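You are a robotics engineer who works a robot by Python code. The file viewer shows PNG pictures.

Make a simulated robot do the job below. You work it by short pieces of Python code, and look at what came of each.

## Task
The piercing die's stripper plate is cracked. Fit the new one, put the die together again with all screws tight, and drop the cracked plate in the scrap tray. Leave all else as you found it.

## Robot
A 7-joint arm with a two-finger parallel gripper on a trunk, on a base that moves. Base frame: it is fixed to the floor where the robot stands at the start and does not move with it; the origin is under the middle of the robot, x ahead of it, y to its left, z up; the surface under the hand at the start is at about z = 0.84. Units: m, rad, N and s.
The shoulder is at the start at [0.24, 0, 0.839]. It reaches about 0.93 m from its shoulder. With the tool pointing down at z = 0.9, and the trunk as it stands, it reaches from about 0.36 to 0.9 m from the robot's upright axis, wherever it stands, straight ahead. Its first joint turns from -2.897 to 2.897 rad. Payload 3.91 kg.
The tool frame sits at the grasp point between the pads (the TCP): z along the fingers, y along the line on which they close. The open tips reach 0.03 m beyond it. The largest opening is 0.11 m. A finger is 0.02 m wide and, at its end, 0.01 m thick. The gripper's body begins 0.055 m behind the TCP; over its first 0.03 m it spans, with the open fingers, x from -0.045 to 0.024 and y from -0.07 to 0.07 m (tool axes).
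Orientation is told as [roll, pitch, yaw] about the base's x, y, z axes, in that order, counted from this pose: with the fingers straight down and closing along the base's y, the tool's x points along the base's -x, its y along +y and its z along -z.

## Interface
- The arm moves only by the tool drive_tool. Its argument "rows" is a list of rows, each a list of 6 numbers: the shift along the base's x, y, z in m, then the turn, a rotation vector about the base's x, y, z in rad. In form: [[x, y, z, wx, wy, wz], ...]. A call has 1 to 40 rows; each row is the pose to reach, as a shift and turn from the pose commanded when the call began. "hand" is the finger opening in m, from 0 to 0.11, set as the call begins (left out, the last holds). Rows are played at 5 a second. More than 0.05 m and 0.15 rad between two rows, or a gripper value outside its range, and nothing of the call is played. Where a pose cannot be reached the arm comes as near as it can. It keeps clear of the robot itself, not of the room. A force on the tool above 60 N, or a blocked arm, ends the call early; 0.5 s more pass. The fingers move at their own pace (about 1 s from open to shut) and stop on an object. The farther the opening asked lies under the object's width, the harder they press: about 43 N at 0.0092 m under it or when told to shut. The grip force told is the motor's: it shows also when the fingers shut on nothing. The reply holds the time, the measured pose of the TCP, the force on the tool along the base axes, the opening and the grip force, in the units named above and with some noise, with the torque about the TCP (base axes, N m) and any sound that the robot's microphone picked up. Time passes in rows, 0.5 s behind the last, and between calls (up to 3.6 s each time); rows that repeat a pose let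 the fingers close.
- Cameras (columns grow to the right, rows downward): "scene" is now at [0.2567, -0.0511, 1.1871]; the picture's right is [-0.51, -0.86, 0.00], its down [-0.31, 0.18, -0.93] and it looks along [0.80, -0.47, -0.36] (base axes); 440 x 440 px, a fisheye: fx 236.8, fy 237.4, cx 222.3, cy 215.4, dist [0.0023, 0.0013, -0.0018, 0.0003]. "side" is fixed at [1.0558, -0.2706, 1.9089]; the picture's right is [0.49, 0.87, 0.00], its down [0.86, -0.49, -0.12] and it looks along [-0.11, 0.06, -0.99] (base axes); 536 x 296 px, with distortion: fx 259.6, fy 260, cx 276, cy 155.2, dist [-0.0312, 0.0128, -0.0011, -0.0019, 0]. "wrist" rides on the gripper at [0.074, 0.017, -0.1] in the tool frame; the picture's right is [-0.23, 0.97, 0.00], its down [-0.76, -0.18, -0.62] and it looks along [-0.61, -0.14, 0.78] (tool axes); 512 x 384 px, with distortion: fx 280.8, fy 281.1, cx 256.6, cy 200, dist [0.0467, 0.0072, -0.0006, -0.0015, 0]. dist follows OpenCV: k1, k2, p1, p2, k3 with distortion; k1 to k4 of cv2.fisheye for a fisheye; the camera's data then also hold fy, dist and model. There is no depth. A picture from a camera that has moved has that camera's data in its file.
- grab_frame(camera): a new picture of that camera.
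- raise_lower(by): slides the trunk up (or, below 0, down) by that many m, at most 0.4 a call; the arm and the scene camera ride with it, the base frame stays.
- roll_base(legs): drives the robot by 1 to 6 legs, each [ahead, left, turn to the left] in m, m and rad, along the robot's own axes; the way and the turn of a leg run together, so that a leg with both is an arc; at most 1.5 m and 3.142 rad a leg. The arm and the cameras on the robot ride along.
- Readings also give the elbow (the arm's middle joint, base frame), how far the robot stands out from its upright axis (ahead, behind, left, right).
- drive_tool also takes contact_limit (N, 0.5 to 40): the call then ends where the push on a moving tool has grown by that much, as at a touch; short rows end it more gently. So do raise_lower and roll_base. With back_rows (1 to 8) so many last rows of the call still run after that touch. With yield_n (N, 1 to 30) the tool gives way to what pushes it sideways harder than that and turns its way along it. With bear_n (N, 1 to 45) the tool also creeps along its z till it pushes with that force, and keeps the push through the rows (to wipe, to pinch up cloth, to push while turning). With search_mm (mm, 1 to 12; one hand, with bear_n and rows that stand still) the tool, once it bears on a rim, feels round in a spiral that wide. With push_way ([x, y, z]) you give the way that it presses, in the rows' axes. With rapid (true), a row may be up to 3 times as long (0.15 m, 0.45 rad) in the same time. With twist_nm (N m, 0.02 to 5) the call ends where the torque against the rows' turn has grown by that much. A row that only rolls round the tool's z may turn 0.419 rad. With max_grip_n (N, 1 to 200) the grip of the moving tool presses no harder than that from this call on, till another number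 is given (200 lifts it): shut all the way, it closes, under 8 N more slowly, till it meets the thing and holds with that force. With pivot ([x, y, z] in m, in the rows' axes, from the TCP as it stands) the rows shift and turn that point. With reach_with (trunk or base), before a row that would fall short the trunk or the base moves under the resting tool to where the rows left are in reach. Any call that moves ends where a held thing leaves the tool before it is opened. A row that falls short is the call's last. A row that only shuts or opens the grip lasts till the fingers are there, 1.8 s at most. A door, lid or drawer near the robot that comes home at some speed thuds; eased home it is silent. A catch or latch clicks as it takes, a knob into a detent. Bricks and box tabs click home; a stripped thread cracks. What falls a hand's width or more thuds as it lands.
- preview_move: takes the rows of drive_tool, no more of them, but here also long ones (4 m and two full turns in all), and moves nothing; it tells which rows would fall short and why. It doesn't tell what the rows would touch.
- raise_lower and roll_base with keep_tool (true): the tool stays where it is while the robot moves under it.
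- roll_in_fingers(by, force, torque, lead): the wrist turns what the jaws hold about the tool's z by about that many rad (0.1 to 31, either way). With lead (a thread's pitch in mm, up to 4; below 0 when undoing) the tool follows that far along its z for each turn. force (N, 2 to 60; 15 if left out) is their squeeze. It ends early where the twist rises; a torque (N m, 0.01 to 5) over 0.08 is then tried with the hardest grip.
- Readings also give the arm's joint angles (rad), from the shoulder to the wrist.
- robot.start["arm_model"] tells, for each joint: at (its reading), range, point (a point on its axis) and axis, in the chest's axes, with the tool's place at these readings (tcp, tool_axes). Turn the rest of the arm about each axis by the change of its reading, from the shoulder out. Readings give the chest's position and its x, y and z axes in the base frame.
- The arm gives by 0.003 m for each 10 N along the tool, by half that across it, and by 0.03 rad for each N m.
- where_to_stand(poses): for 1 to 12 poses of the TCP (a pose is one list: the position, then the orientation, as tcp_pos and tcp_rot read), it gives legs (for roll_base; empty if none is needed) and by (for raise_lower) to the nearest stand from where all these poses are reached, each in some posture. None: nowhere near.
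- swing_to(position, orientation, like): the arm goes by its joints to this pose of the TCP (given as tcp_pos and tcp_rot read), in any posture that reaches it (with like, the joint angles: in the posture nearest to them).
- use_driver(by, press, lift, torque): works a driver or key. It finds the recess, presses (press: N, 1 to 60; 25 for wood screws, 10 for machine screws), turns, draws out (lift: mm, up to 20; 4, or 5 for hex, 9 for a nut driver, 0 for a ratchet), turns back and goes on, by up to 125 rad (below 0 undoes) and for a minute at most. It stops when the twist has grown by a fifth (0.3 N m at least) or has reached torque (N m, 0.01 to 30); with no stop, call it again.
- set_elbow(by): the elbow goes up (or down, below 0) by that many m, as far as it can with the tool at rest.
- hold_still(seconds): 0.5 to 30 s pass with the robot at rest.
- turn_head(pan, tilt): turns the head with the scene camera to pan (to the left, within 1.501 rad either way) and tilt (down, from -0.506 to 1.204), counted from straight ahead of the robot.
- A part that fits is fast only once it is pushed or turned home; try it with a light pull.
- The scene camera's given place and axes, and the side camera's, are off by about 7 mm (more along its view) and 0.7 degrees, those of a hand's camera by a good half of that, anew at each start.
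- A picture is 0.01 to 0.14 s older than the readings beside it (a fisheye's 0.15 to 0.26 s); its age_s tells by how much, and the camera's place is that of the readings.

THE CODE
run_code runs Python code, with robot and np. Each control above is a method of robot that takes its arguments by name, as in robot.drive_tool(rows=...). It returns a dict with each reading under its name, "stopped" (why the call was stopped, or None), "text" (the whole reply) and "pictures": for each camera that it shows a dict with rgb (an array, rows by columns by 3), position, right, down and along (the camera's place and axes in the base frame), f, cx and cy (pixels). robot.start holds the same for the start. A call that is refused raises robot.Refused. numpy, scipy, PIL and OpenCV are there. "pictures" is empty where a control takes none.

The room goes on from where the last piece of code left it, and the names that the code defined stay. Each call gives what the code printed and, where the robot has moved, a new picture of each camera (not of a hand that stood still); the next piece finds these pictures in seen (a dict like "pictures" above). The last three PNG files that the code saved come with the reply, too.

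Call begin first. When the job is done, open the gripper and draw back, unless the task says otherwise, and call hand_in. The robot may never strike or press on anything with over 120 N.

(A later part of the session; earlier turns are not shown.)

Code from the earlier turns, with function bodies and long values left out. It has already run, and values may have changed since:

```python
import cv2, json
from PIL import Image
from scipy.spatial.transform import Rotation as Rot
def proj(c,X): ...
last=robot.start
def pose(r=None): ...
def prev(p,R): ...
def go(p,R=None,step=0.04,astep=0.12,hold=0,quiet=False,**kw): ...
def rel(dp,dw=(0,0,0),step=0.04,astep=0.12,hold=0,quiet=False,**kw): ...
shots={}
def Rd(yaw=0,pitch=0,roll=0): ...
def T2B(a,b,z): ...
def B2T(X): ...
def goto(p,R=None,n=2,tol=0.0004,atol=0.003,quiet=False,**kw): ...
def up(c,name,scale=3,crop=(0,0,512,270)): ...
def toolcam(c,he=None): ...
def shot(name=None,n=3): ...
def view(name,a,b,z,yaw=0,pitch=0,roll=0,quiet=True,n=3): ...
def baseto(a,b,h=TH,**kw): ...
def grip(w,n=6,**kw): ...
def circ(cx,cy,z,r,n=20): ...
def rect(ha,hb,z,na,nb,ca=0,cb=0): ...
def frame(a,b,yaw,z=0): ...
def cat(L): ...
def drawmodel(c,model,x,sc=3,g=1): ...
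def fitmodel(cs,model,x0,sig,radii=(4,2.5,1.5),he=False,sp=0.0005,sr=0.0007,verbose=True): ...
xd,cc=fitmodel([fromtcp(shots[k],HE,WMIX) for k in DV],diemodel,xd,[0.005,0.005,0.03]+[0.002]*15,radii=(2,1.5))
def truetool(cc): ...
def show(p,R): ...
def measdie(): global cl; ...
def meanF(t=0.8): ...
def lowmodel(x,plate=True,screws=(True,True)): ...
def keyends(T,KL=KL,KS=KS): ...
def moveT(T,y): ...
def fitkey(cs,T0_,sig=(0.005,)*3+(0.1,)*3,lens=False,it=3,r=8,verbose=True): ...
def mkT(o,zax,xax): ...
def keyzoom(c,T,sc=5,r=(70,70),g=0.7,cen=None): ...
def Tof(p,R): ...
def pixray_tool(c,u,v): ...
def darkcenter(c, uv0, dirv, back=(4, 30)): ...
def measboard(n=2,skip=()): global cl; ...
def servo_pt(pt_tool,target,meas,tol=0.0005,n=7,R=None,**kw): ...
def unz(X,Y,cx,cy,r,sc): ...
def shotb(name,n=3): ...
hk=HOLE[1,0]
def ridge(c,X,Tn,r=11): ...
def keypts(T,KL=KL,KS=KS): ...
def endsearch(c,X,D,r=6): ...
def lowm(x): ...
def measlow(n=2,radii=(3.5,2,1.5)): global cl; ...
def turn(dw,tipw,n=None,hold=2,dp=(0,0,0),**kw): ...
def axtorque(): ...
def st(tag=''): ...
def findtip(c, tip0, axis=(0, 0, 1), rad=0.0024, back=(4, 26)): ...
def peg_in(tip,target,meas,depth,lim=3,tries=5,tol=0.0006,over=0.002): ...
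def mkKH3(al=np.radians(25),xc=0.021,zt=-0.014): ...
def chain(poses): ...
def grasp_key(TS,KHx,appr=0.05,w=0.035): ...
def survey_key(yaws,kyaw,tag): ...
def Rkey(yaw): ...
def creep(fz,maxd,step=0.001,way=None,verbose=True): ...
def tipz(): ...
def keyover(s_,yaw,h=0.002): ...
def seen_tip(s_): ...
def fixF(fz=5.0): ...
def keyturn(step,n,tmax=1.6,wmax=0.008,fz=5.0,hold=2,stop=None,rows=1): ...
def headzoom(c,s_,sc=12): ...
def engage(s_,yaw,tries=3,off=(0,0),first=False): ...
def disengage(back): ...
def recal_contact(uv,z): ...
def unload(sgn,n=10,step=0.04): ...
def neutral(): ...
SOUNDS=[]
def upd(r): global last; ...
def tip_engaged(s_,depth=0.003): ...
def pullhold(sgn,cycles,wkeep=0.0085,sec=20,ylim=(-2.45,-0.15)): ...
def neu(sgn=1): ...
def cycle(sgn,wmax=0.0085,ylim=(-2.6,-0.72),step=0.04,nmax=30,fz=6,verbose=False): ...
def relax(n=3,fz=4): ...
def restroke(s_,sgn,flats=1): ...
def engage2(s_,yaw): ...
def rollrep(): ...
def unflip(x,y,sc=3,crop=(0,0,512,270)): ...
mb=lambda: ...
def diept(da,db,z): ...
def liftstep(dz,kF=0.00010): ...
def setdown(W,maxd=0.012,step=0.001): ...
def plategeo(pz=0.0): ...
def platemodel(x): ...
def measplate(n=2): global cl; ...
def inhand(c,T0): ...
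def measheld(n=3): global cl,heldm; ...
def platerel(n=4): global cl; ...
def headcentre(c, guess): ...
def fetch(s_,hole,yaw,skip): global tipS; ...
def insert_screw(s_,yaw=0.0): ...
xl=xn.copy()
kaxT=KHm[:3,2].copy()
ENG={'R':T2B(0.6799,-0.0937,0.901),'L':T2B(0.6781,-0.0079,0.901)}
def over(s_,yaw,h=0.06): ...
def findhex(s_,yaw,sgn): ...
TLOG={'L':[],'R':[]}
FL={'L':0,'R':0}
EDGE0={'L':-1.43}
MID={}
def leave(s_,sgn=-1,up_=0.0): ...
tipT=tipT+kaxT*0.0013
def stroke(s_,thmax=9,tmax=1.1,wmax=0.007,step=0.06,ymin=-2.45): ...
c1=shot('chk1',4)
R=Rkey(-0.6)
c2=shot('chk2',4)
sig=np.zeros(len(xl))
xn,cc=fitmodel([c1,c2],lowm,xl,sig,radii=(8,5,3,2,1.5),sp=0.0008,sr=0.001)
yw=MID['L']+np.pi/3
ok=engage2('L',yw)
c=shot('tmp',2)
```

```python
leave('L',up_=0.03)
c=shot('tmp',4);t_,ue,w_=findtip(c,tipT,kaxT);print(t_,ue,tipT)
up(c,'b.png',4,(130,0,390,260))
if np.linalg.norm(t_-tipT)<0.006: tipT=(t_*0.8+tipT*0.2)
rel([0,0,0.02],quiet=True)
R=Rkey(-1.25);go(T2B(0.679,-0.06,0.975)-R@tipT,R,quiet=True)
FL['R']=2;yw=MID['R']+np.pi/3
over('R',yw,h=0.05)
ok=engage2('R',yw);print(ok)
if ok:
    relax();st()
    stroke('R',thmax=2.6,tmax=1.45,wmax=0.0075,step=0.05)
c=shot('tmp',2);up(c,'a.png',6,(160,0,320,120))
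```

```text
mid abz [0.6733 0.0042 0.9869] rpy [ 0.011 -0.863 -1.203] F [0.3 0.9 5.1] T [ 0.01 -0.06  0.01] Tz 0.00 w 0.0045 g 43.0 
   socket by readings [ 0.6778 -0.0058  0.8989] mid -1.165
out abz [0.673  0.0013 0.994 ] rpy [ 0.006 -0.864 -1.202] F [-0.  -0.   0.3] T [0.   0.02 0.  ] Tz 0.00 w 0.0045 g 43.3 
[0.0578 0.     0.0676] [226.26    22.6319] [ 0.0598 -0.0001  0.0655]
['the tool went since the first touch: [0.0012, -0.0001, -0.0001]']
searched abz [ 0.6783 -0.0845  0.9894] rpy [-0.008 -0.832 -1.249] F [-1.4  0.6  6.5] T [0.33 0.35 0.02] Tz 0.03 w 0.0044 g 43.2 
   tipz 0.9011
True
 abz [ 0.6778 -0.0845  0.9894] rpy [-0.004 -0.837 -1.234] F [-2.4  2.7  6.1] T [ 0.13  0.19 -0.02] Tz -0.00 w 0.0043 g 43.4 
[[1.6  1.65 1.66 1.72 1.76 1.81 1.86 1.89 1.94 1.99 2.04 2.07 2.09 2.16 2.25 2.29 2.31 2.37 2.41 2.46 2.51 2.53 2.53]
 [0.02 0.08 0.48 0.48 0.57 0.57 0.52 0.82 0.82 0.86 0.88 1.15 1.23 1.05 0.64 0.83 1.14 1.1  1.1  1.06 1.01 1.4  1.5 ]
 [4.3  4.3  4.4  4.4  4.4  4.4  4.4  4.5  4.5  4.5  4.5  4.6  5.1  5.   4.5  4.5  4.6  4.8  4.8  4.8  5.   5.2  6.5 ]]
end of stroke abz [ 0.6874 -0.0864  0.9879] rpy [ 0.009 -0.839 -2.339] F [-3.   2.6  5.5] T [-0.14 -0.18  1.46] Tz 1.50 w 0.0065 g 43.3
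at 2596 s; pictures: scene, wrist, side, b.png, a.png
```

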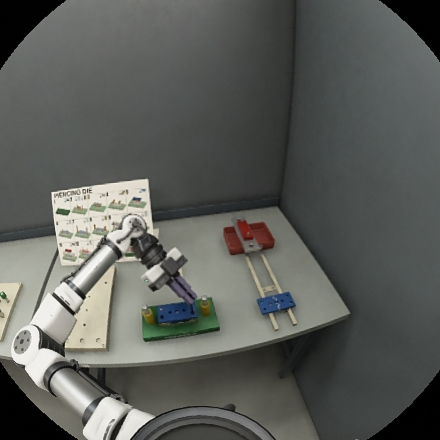

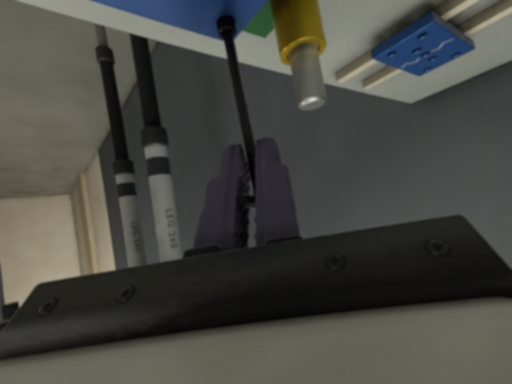

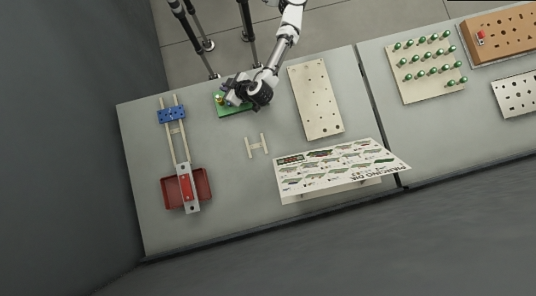

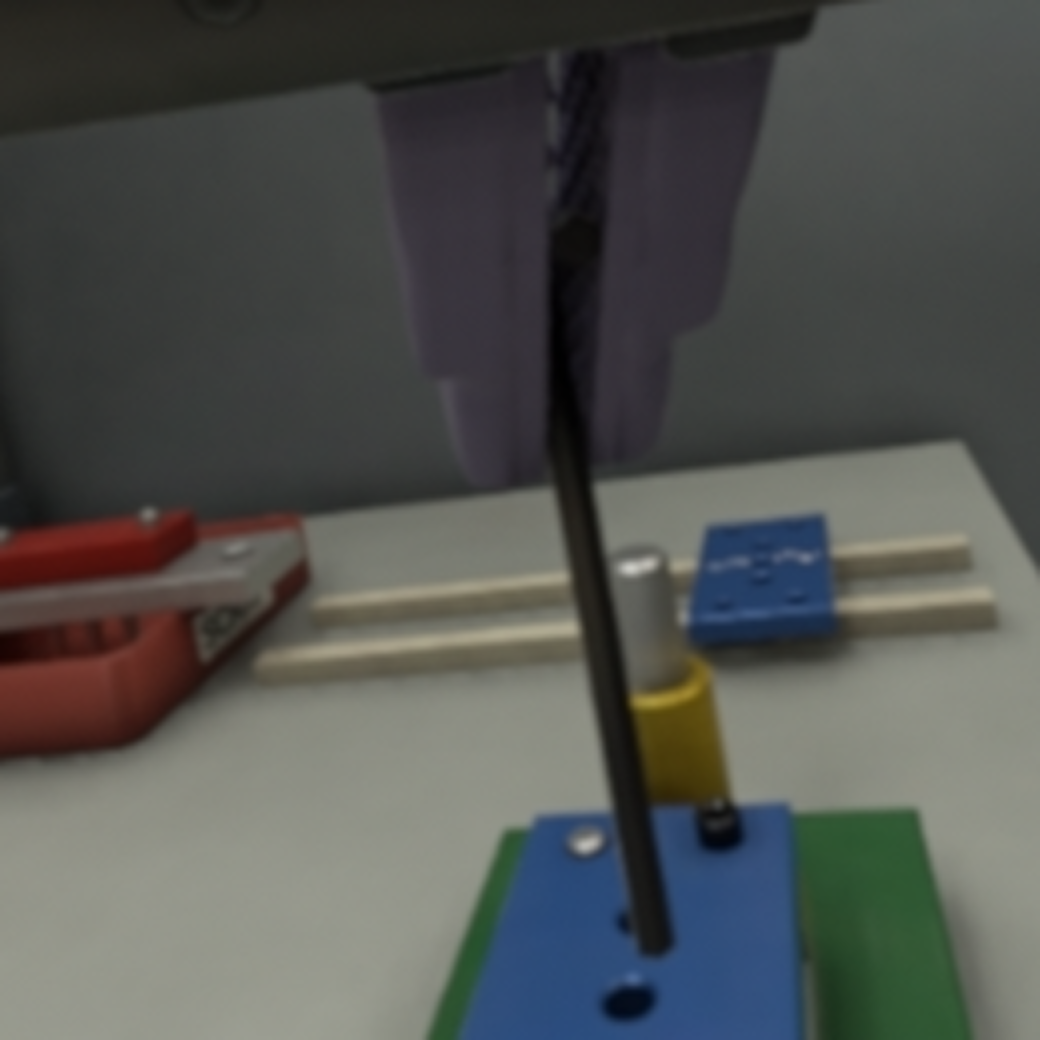

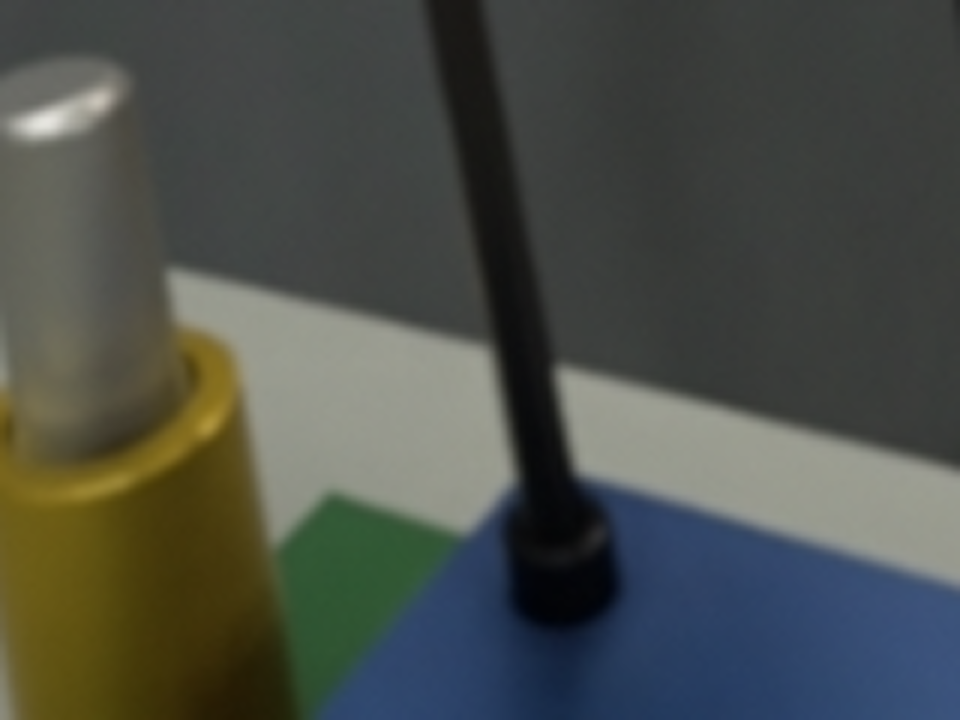

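```python
unload(-1,n=6)
leave('R',up_=0.08)
def park_key(yaw=0.7):
    global tipT
    R=Rkey(-1.0);go(T2B(0.80,0.15,1.0)-R@tipT,R,quiet=True)
    R=Rkey(yaw);p=T2B(hk[0],hk[1],0.96)-R@tipT;t=prev(p,R);assert 'every row' in t,t
    go(p,R,quiet=True)
    go(T2B(*hk)+[0,0,0.025]-R@tipT,R,step=0.02,hold=3,quiet=True)
    c=shot('tmp',4);t_,ue,w_=findtip(c,tipT,kaxT);print('tip',t_,ue,tipT)
    if np.linalg.norm(t_-tipT)<0.004: tipT=(t_*0.7+tipT*0.3)
    goto(T2B(*hk)+[0,0,0.005]-R@tipT,R,contact_limit=5,quiet=True)
    d=peg_in(tipT,T2B(*hk),lambda:measboard(2,skip=(4,)),0.011,lim=3.5)
    st();c=shot('tmp',2);up(c,'a.png',4,(100,0,360,200))
    if d and d>0.008:
        grip(0.010,5);grip(0.035,4)
        c=shot('tmp',2);up(c,'b.png',4,(100,0,360,260))
        rel(-pose()[1][:,2]*0.06,step=0.012,hold=1,contact_limit=5)
        return True
print(park_key(),SOUNDS)
```

```text
0 abz [ 0.6871 -0.0859  0.9879] rpy [ 0.009 -0.841 -2.308] F [ 1.5 -0.4  5.8] T [-0.15 -0.13  1.21] Tz 1.19 w 0.0053 g 43.0 
1 abz [ 0.6869 -0.0862  0.9879] rpy [ 0.005 -0.84  -2.272] F [ 2.  -1.   5.8] T [-0.13 -0.13  0.9 ] Tz 0.88 w 0.0045 g 43.4 
2 abz [ 0.6868 -0.0861  0.9879] rpy [ 0.002 -0.84  -2.251] F [ 3.1 -0.   8.1] T [-0.05 -0.04  0.44] Tz 0.41 w 0.0042 g 42.7 
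3 abz [ 0.6869 -0.0839  0.9885] rpy [ 0.01  -0.843 -2.228] F [ 2.4 -0.2  8.7] T [-0.12  0.03  0.1 ] Tz 0.08 w 0.0043 g 42.7 
mid abz [ 0.6852 -0.0852  0.9883] rpy [ 0.009 -0.836 -2.102] F [0.9 0.1 5.6] T [-0.05 -0.01 -0.03] Tz -0.04 w 0.0043 g 42.9 
   socket by readings [ 0.6803 -0.0948  0.9001] mid -2.099
out abz [ 0.6851 -0.0861  0.9948] rpy [ 0.004 -0.837 -2.098] F [-0.   0.1  0.3] T [-0.    0.02  0.04] Tz 0.04 w 0.0043 g 42.5 
tip [ 0.0573 -0.0005  0.0682] [225.5939  23.9921] [0.0582 0.     0.0672]
   point err mm [ 1.41  0.39 -1.5 ]
   point err mm [-0.25 -0.32  0.3 ]
  try 0 depth 4.2 [ 0.8  0.6 -0.8] False
  depth 11.8 False
 abz [0.7992 0.2426 0.9413] rpy [ 0.018 -0.836  0.688] F [0.4 1.1 1.6] T [ 0.15 -0.05 -0.02] Tz -0.03 w 0.0043 g 43.0 
t 2621.2 abz [0.798  0.2395 0.94  ] rpy [ 0.008 -0.831  0.695] F [-0.3  0.   0.5] T [0. 0. 0.] w 0.0104 g 0.2 stop None
    mean force: [0.22, 0.57, 0.67]
t 2622.6 abz [0.798  0.2396 0.94  ] rpy [ 0.008 -0.831  0.695] F [-0.7  0.7  0.6] T [-0.   -0.03  0.01] w 0.0353 g 0.0 stop None
    mean force: [0.06, -0.08, 0.04]
t 2625.4 abz [0.7639 0.2109 0.9792] rpy [ 0.008 -0.829  0.697] F [0.7 1.3 0.7] T [ 0.02 -0.   -0.02] w 0.0353 g 0.0 stop None
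True []
at 2625 s; pictures: scene, wrist, side, a.png, b.png
```

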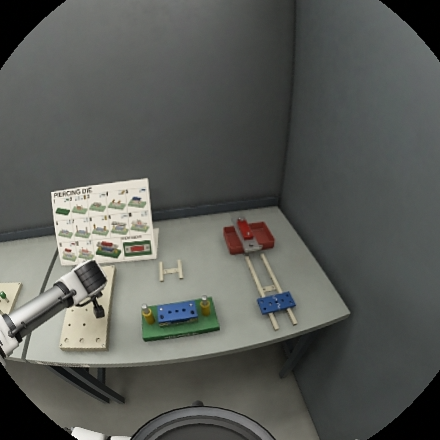

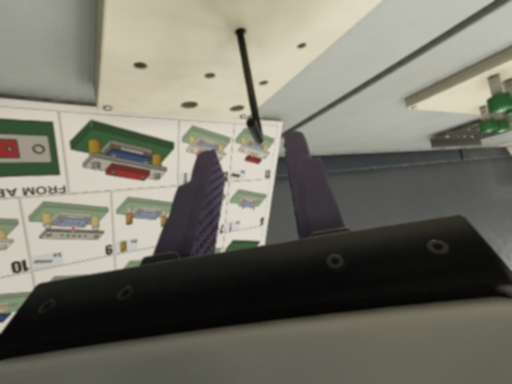

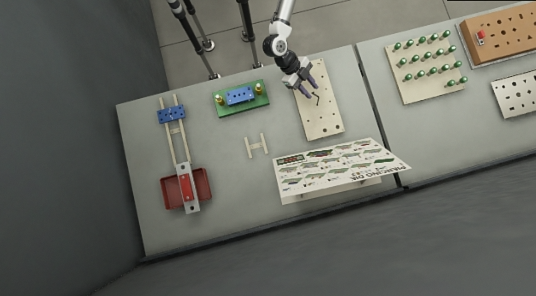

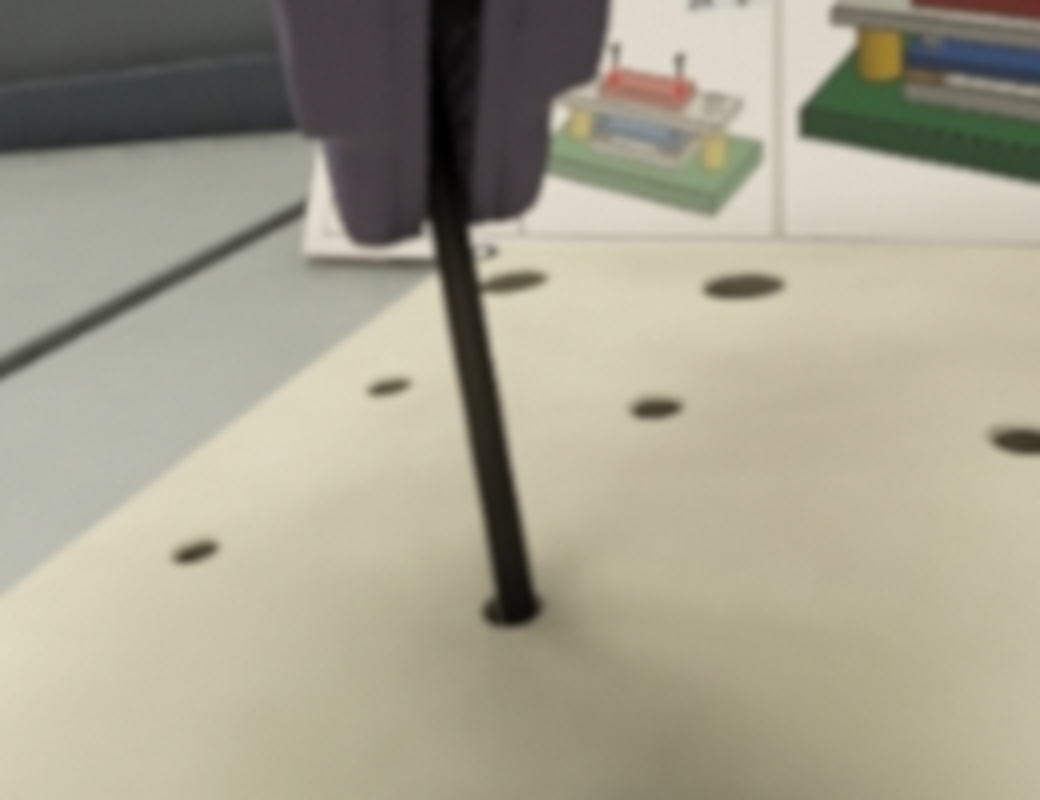

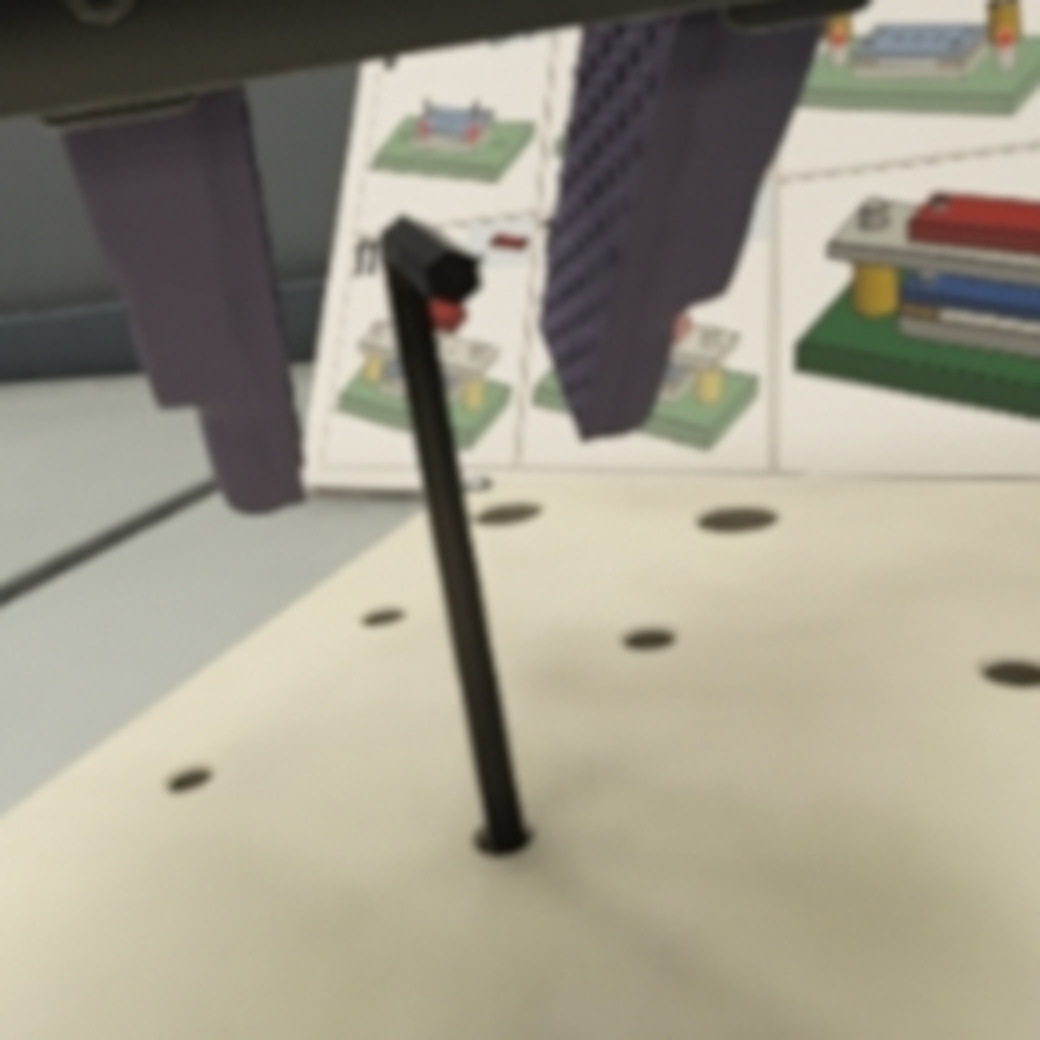

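```python
print(last['elbow'],last['joint angles'])
rel([0,0,0.05],quiet=True)
go(T2B(0.70,0.10,1.04),Rd(0.6),quiet=True,hand=0.08)
ims=[]
for i,(a,b,z,yw,pt) in [(2,(0.6925,-0.05,0.99,1.3,0)),(3,(0.70,-0.05,0.99,0,-0.35)),(0,(0.70,-0.05,1.0,0,0)),(1,(0.6925,-0.05,1.0,-np.pi/2,0))]:
    c=view(('ref_tight',i),a,b,z,yw,pt)
    if c is not None: ims.append(cv2.resize(c['rgb'][:270][::-1,::-1],None,fx=1.8,fy=1.8,interpolation=cv2.INTER_CUBIC))
Image.fromarray(np.vstack([np.hstack(ims[:2]),np.hstack(ims[2:])])).save('a.png')
sig=np.zeros(len(xl));sig[:3]=[0.002,0.002,0.02];sig[5]=0.001;sig[12:14]=0.001;sig[14:18]=0.0007;sig[26:29]=[0.001,0.001,0.01]
xn,cc=fitmodel([shots[('ref_tight',i)] for i in range(4)],lowm,xl,sig,radii=(6,4,2.5,1.5),sp=0.0008,sr=0.001)
print(np.round((xn-xl)*1000,2));print(last['elbow'])
```

```text
[0.3989, 0.1774, 1.2204] [-1.534, 1.808, 1.78, 2.149, -0.777, -1.161, -1.606]
fit [ 0.6926 -0.05    0.0191  0.0275  0.0545  0.8998  0.02    0.0046  0.0142  0.0431  0.0032  0.899   0.0053  0.9018 -0.0139  0.0426 -0.0139 -0.0431  0.0533  0.1084  0.8666  0.0816  0.9457  0.0069
  0.9153  0.0127  0.0001 -0.0004 -0.0016] n [350, 313, 312, 311] cost/pt 0.220
[ 0.09  0.44 -1.83  0.    0.   -0.37  0.    0.    0.    0.    0.    0.    0.01 -0.14  0.35  0.04  0.27 -0.1   0.    0.    0.    0.    0.    0.    0.    0.    0.7   0.01 -2.94]
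[0.5128, 0.1086, 1.2007]
at 2638 s; pictures: scene, wrist, side, a.png
```

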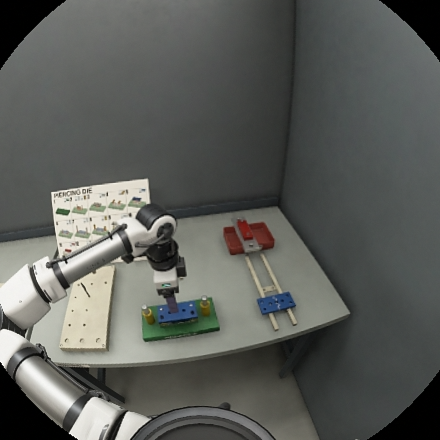

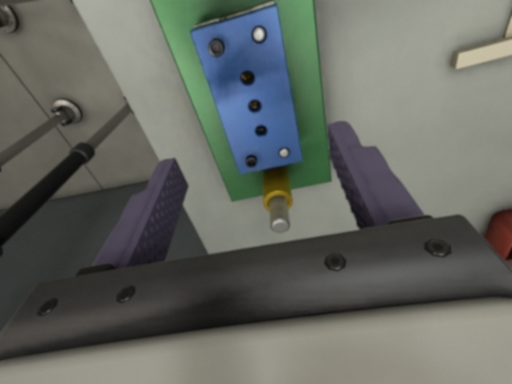

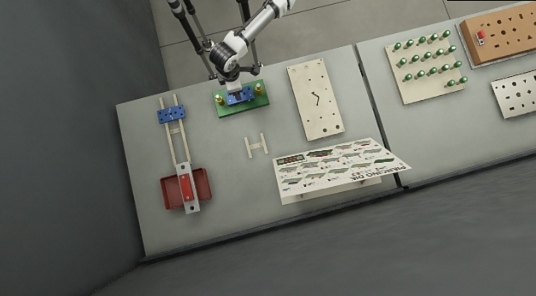

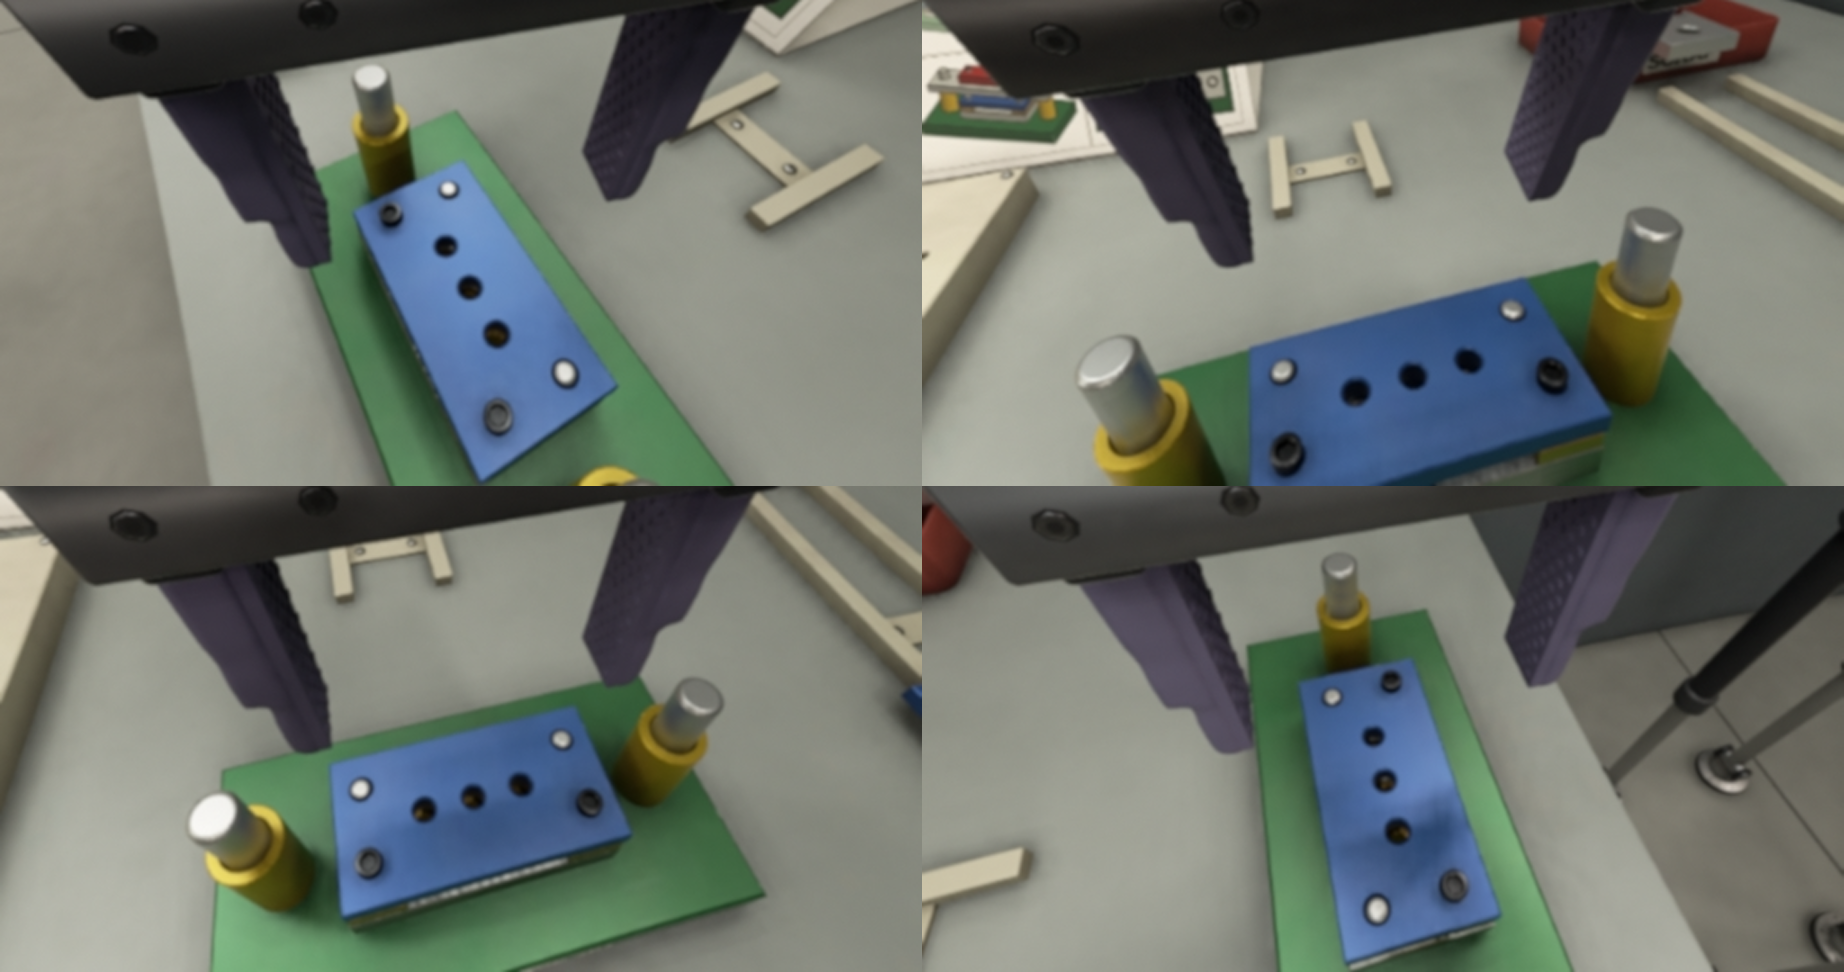

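```python
xl=xn.copy()
print(np.round(xd,4))
go(T2B(0.72,-0.15,1.06),Rd(-0.5),quiet=True)
baseto(0.12,-0.13)
print(prev(T2B(0.9995,-0.339,0.98),Rd(0)));print(prev(T2B(0.9995,-0.339,0.91),Rd(0)))
ims=[cv2.resize(shots[k]['rgb'][:270][::-1,::-1],None,fx=1.8,fy=1.8,interpolation=cv2.INTER_CUBIC) for k in ('top_grip0','top_grip1',('lift',8),'top_tray')]
Image.fromarray(np.vstack([np.hstack(ims[:2]),np.hstack(ims[2:])])).save('a.png')
for k in ['top_grip0','top_grip1','top_tray']+[('lift',i) for i in range(9)]: print(k,np.round(show(*shots[k]['tcp']),4),shots[k].get('width'))
```

```text
[ 0.6927 -0.0502  0.0022  0.0274  0.0995  0.9286  0.0174  0.0518  0.947   0.0401  0.9528  0.0048  0.0823  0.9439  0.0065  0.0541  0.1087  0.8674]
time_s: 2641.8
tcp_pos: [0.7115, -0.3933, 1.0604]
tcp_rot: [0.0, 0.004, -0.755]
contact_force: [0.2, 0.7, 0.2]
torque: [0.0, 0.02, -0.02]
width: 0.0804
grip_force: 0.0
joint angles: [-0.885, 1.869, 1.436, 1.998, -1.901, -1.569, -0.634]
elbow: [0.6141, -0.0451, 1.2581]
trunk travel left (down, up): [-0.66, 0.022]
robot x, y, heading: [0.0833, -0.1615, -0.259]
stands out: [0.715, 0.34, 0.34, 0.34]
chest position: [0.219, -0.1946, 1.1461]
chest axes: [[0.9677, -0.2523, 0.0003], [0.2523, 0.9677, -0.0002], [-0.0003, 0.0003, 1.0]]
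head pan, tilt: [-0.201, 0.602]
base in table frame [ 0.1208 -0.1357  0.    ] -0.0076725877128165365
every row is in reach
every row is in reach
top_grip0 [ 0.6924 -0.0508  0.9451 -0.001   0.004  -1.5647] 0.0555
top_grip1 [ 0.6922 -0.0496  0.9497  0.001   0.003  -1.5657] 0.0555
top_tray [ 0.9997 -0.3383  0.9101 -0.      0.003   0.0013] 0.0555
('lift', 0) [ 0.6914 -0.05    0.9566  0.001   0.003  -1.5667] 0.0555
('lift', 1) [ 0.6924 -0.049   0.9604 -0.001   0.003  -1.5667] 0.0555
('lift', 2) [ 0.6928 -0.0509  0.9654  0.      0.005  -1.5667] 0.0555
('lift', 3) [ 0.6924 -0.0522  0.9684 -0.001   0.005  -1.5657] 0.0555
('lift', 4) [ 0.6934 -0.0496  0.9732  0.001   0.003  -1.5667] 0.0555
('lift', 5) [ 0.6927 -0.0487  0.9757  0.001   0.003  -1.5667] 0.0555
('lift', 6) [ 0.6924 -0.0501  0.9811  0.001   0.003  -1.5667] 0.0555
('lift', 7) [ 0.6923 -0.0488  0.9845  0.001   0.003  -1.5667] 0.0555
('lift', 8) [ 0.6927 -0.0509  0.988   0.001   0.003  -1.5667] 0.0555
at 2642 s; pictures: scene, wrist, side, a.png
```

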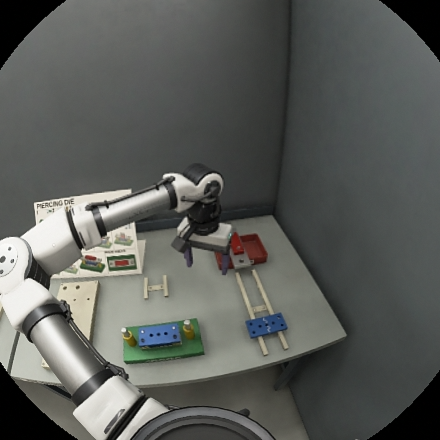

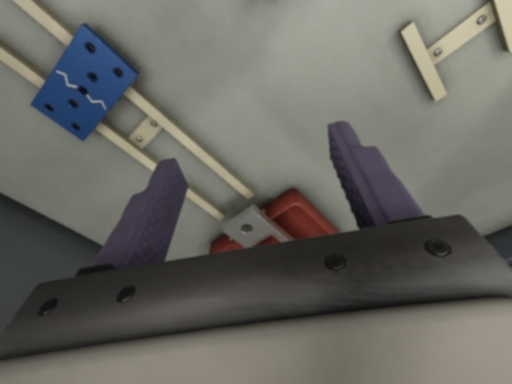

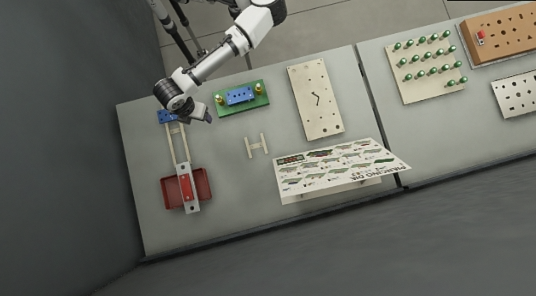

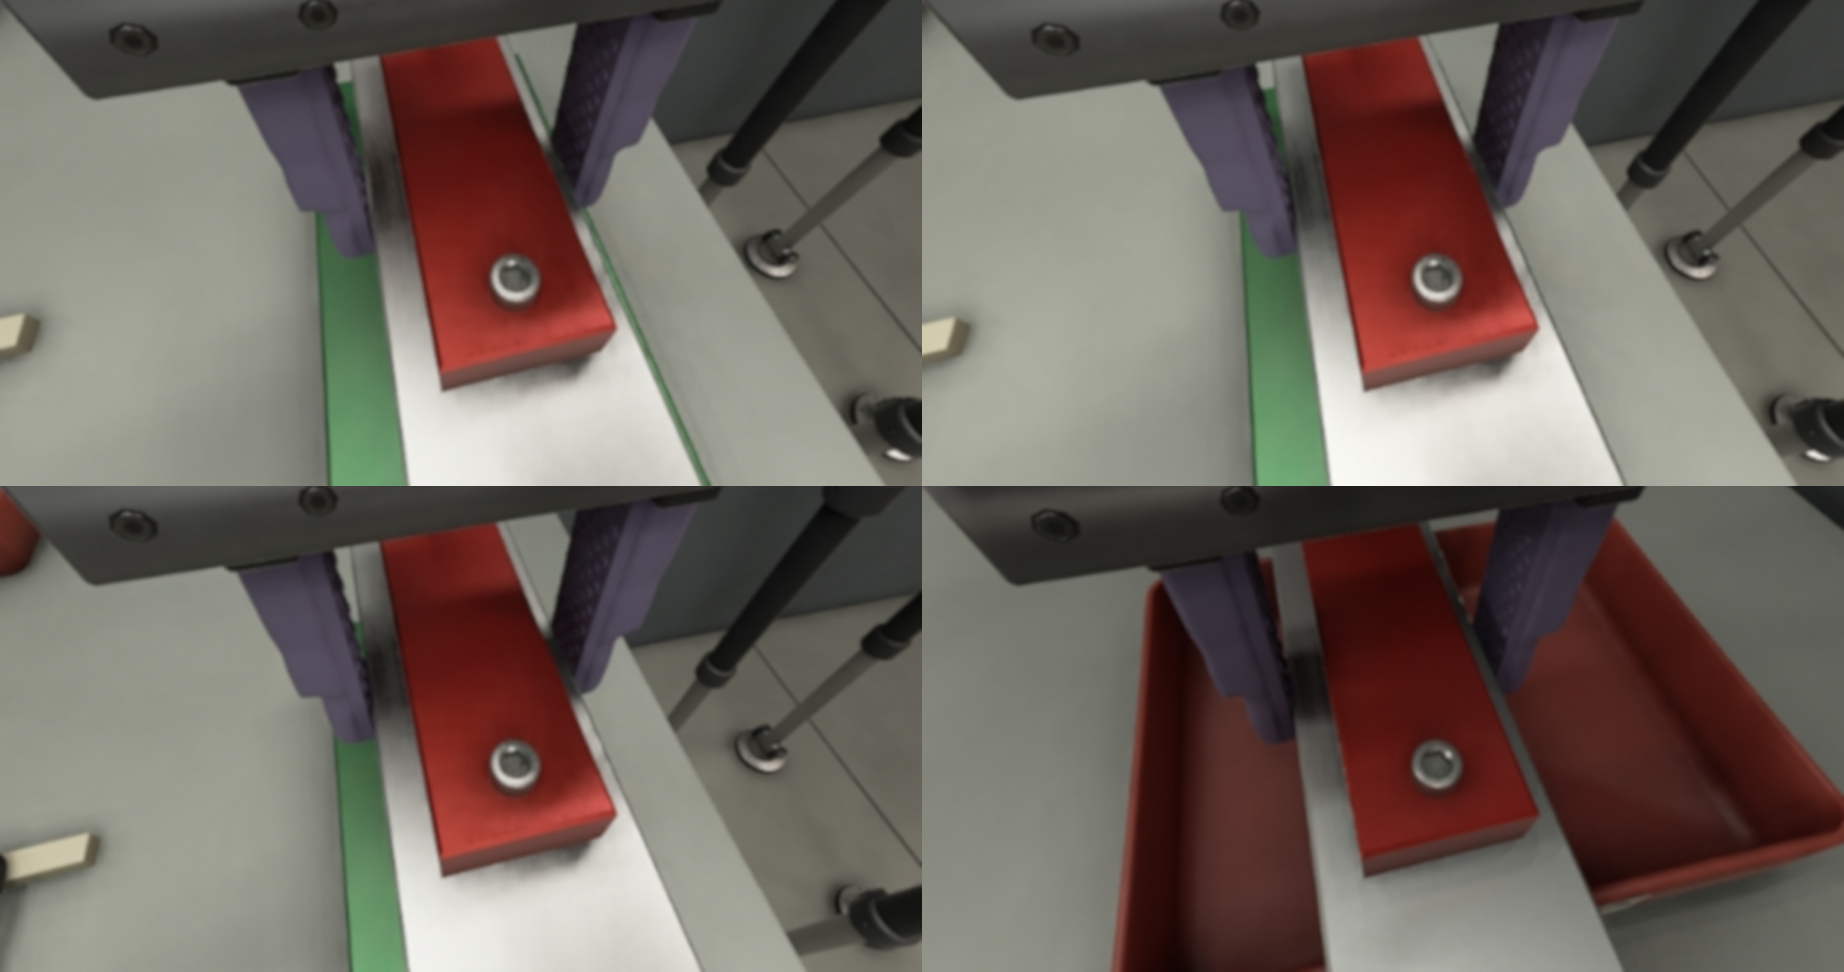

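```python
RT=Rd(-np.pi/2+xl[2]+0.002,0.003,0.0);offs=[]
for z in (1.01,0.99,0.975,0.96):
    p=T2B(xl[0],xl[1],z);t=prev(p,RT);assert 'every row' in t,t
    go(p,RT,hold=3,quiet=True);p_,R_=measlow(3,radii=(5,3.5,2,1.5));shots[('reh',z)]=cl
    offs.append(p_-pose()[0]);print(np.round(B2T(offs[-1])*1000,2),np.round(Rot.from_matrix(R_@pose()[1].T).as_rotvec()*1000,1),last['elbow'])
Image.fromarray(drawmodel(cl,lowm,xl,3)).save('a.png')
OFF=np.mean(offs,0)
rel([0,0,0.07],quiet=True)
go(T2B(0.9,-0.28,1.03),Rd(-0.3),quiet=True,hand=0.075)
c1=view('tt1',0.9995,-0.339,1.0,0)
up(c1,'b.png',3)
```

```text
[-0.58  0.83  0.19] [1.  0.7 0.2] [0.4885, 0.0969, 1.1782]
[-1.43  0.25  0.55] [ 0.3  0.2 -0.2] [0.4883, 0.0954, 1.1671]
[-1.35  0.14 -0.6 ] [ 0.1  0.4 -0.2] [0.4879, 0.0988, 1.1567]
[0.45 0.2  0.32] [ 0.3 -0.   0.2] [0.4859, 0.0982, 1.1482]
at 2652 s; pictures: scene, wrist, side, a.png, b.png
```

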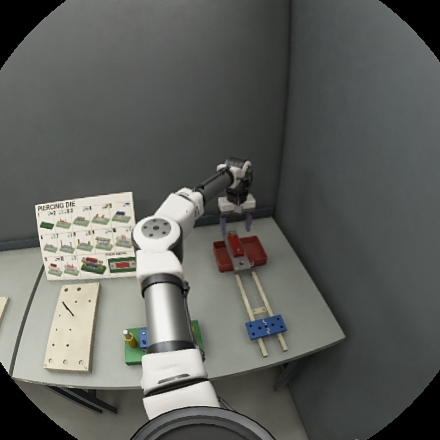

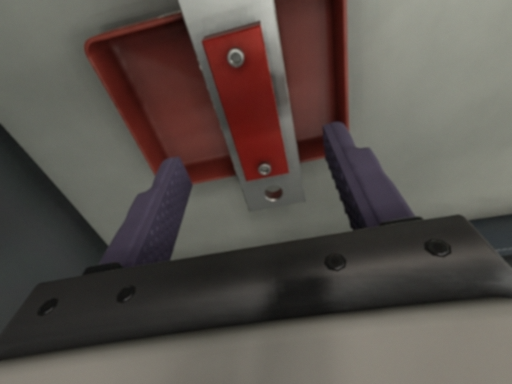

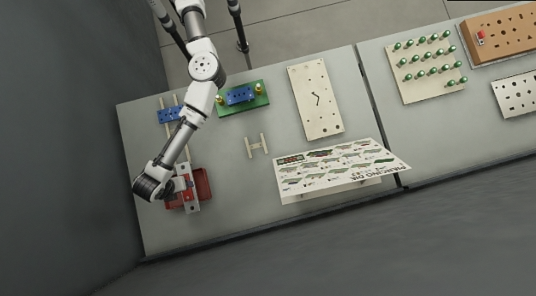

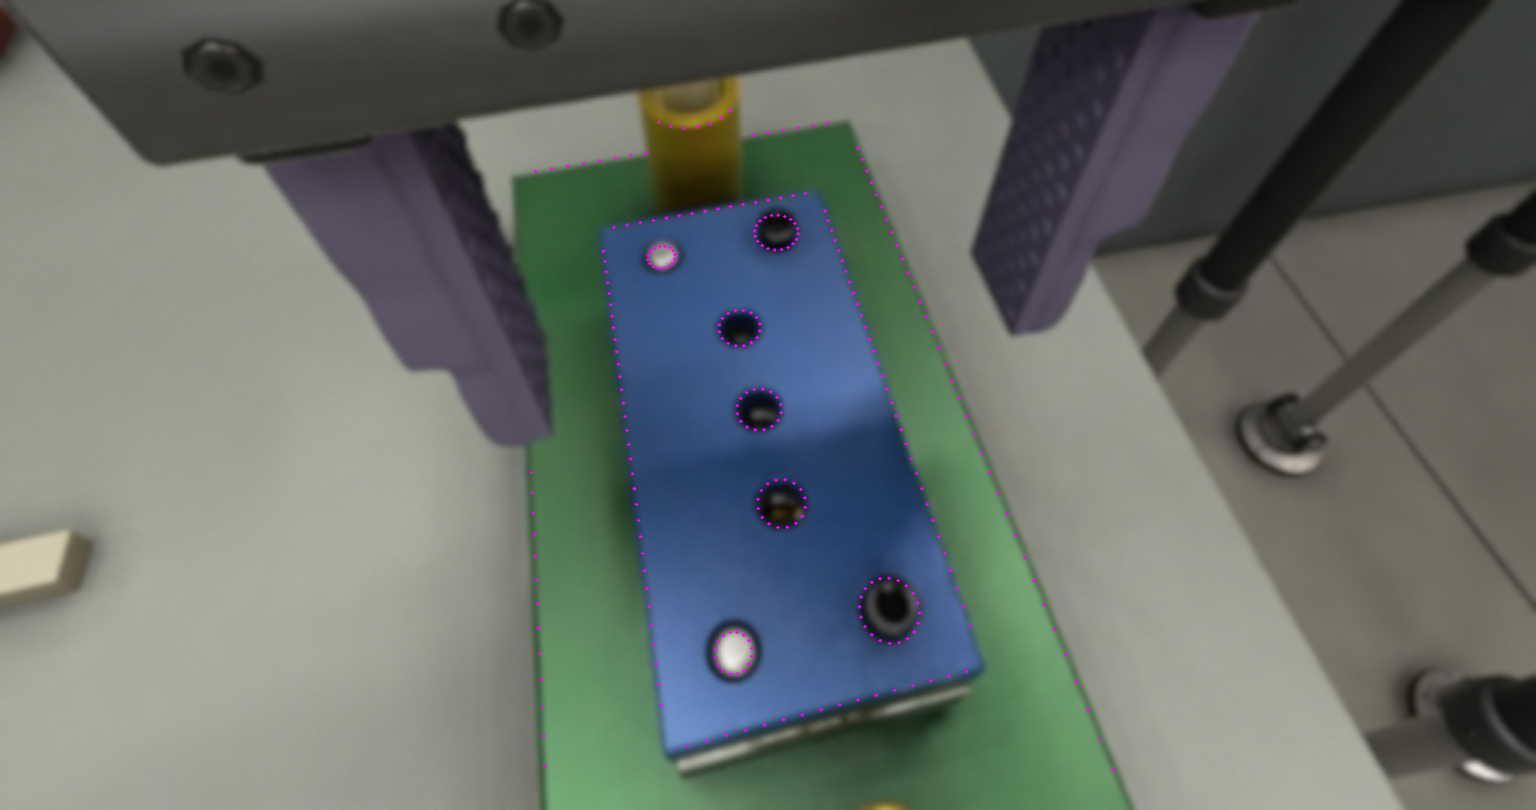

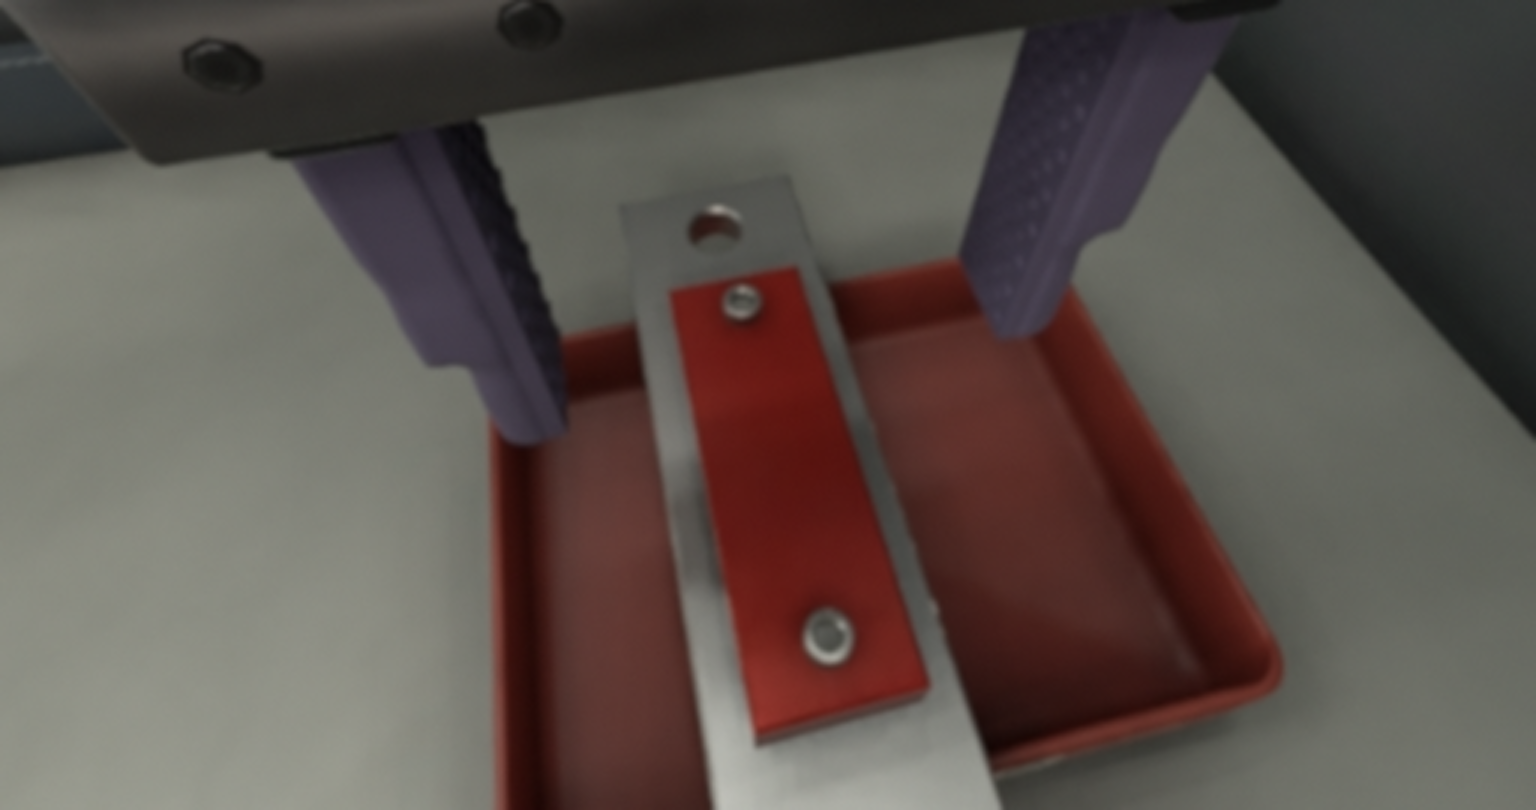

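```python
def topgeo():
    a,b,yaw,hA,hB,hz,rA,rB,rz,sB,sz,sr,pB,pz,pr,bA,bB,bz=xd
    L=rect(hA,hB,0,10,40)+rect(rA,rB,rz-hz,10,30)+[circ(0,k*sB,sz-hz,sr) for k in (1,-1)]+[circ(0,k*pB,0,0.0092) for k in (1,-1)]
    e=0.0004;return cat(L)+([([-hA+e,-hB+e,-0.012],[hA-e,hB-e,-e]),([-rA+e,-rB+e,0],[rA-e,rB-e,rz-hz-e])],)
TG=topgeo()
def topmodel(x): return (frame(x[0],x[1],x[2],x[3]),)+TG
def top_inhand(c,T0):
    tc=toolcam(c);tc['tcp']=(np.zeros(3),np.eye(3))
    mod=lambda y:(moveT(T0,y),)+TG
    y,cc=fitmodel([tc],mod,np.zeros(6),[0.002,0.002,0.001,0.003,0.005,0.005],radii=(4,2.5,1.5),sp=1e-6,sr=1e-6,verbose=False)
    return moveT(T0,y),drawmodel(cc[0],mod,y,3)
UH0=np.linalg.inv(Tof(*shots['top_grip0']['tcp']))@frame(xd[0],xd[1],xd[2],xd[5])
for k in ('top_grip0',('lift',8),'top_tray'):
    T,im=top_inhand(shots[k],UH0);print(k,np.round(T[:3,3]*1000,2),np.round(Rot.from_matrix(T[:3,:3]@UH0[:3,:3].T).as_rotvec()*1000,1))
print(np.round(UH0,4))
c2=view('tt2',0.9995,-0.339,0.955,0)
xt,cc=fitmodel([c1,c2],topmodel,[0.9995,-0.339,np.pi/2,0.8935],[0.003,0.003,0.02,0.002],radii=(6,4,2.5,1.5))
Image.fromarray(drawmodel(cc[1],topmodel,xt,3)).save('a.png')
```

```text
top_grip0 [ 0.09  0.58 14.36] [-1.   0.3 -0.8]
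('lift', 8) [ 0.12  0.64 14.45] [-2.7  1.  -2. ]
top_tray [ 0.07  0.54 14.2 ] [-0.4  2.3 -1.8]
[[-0.0039  1.      0.004   0.0006]
 [ 1.      0.0039 -0.001   0.0003]
 [-0.001   0.004  -1.      0.0165]
 [ 0.      0.      0.      1.    ]]
fit [ 0.9979 -0.339   1.5715  0.8969] n [199, 188] cost/pt 0.218
at 2653 s; pictures: scene, wrist, side, a.png
```

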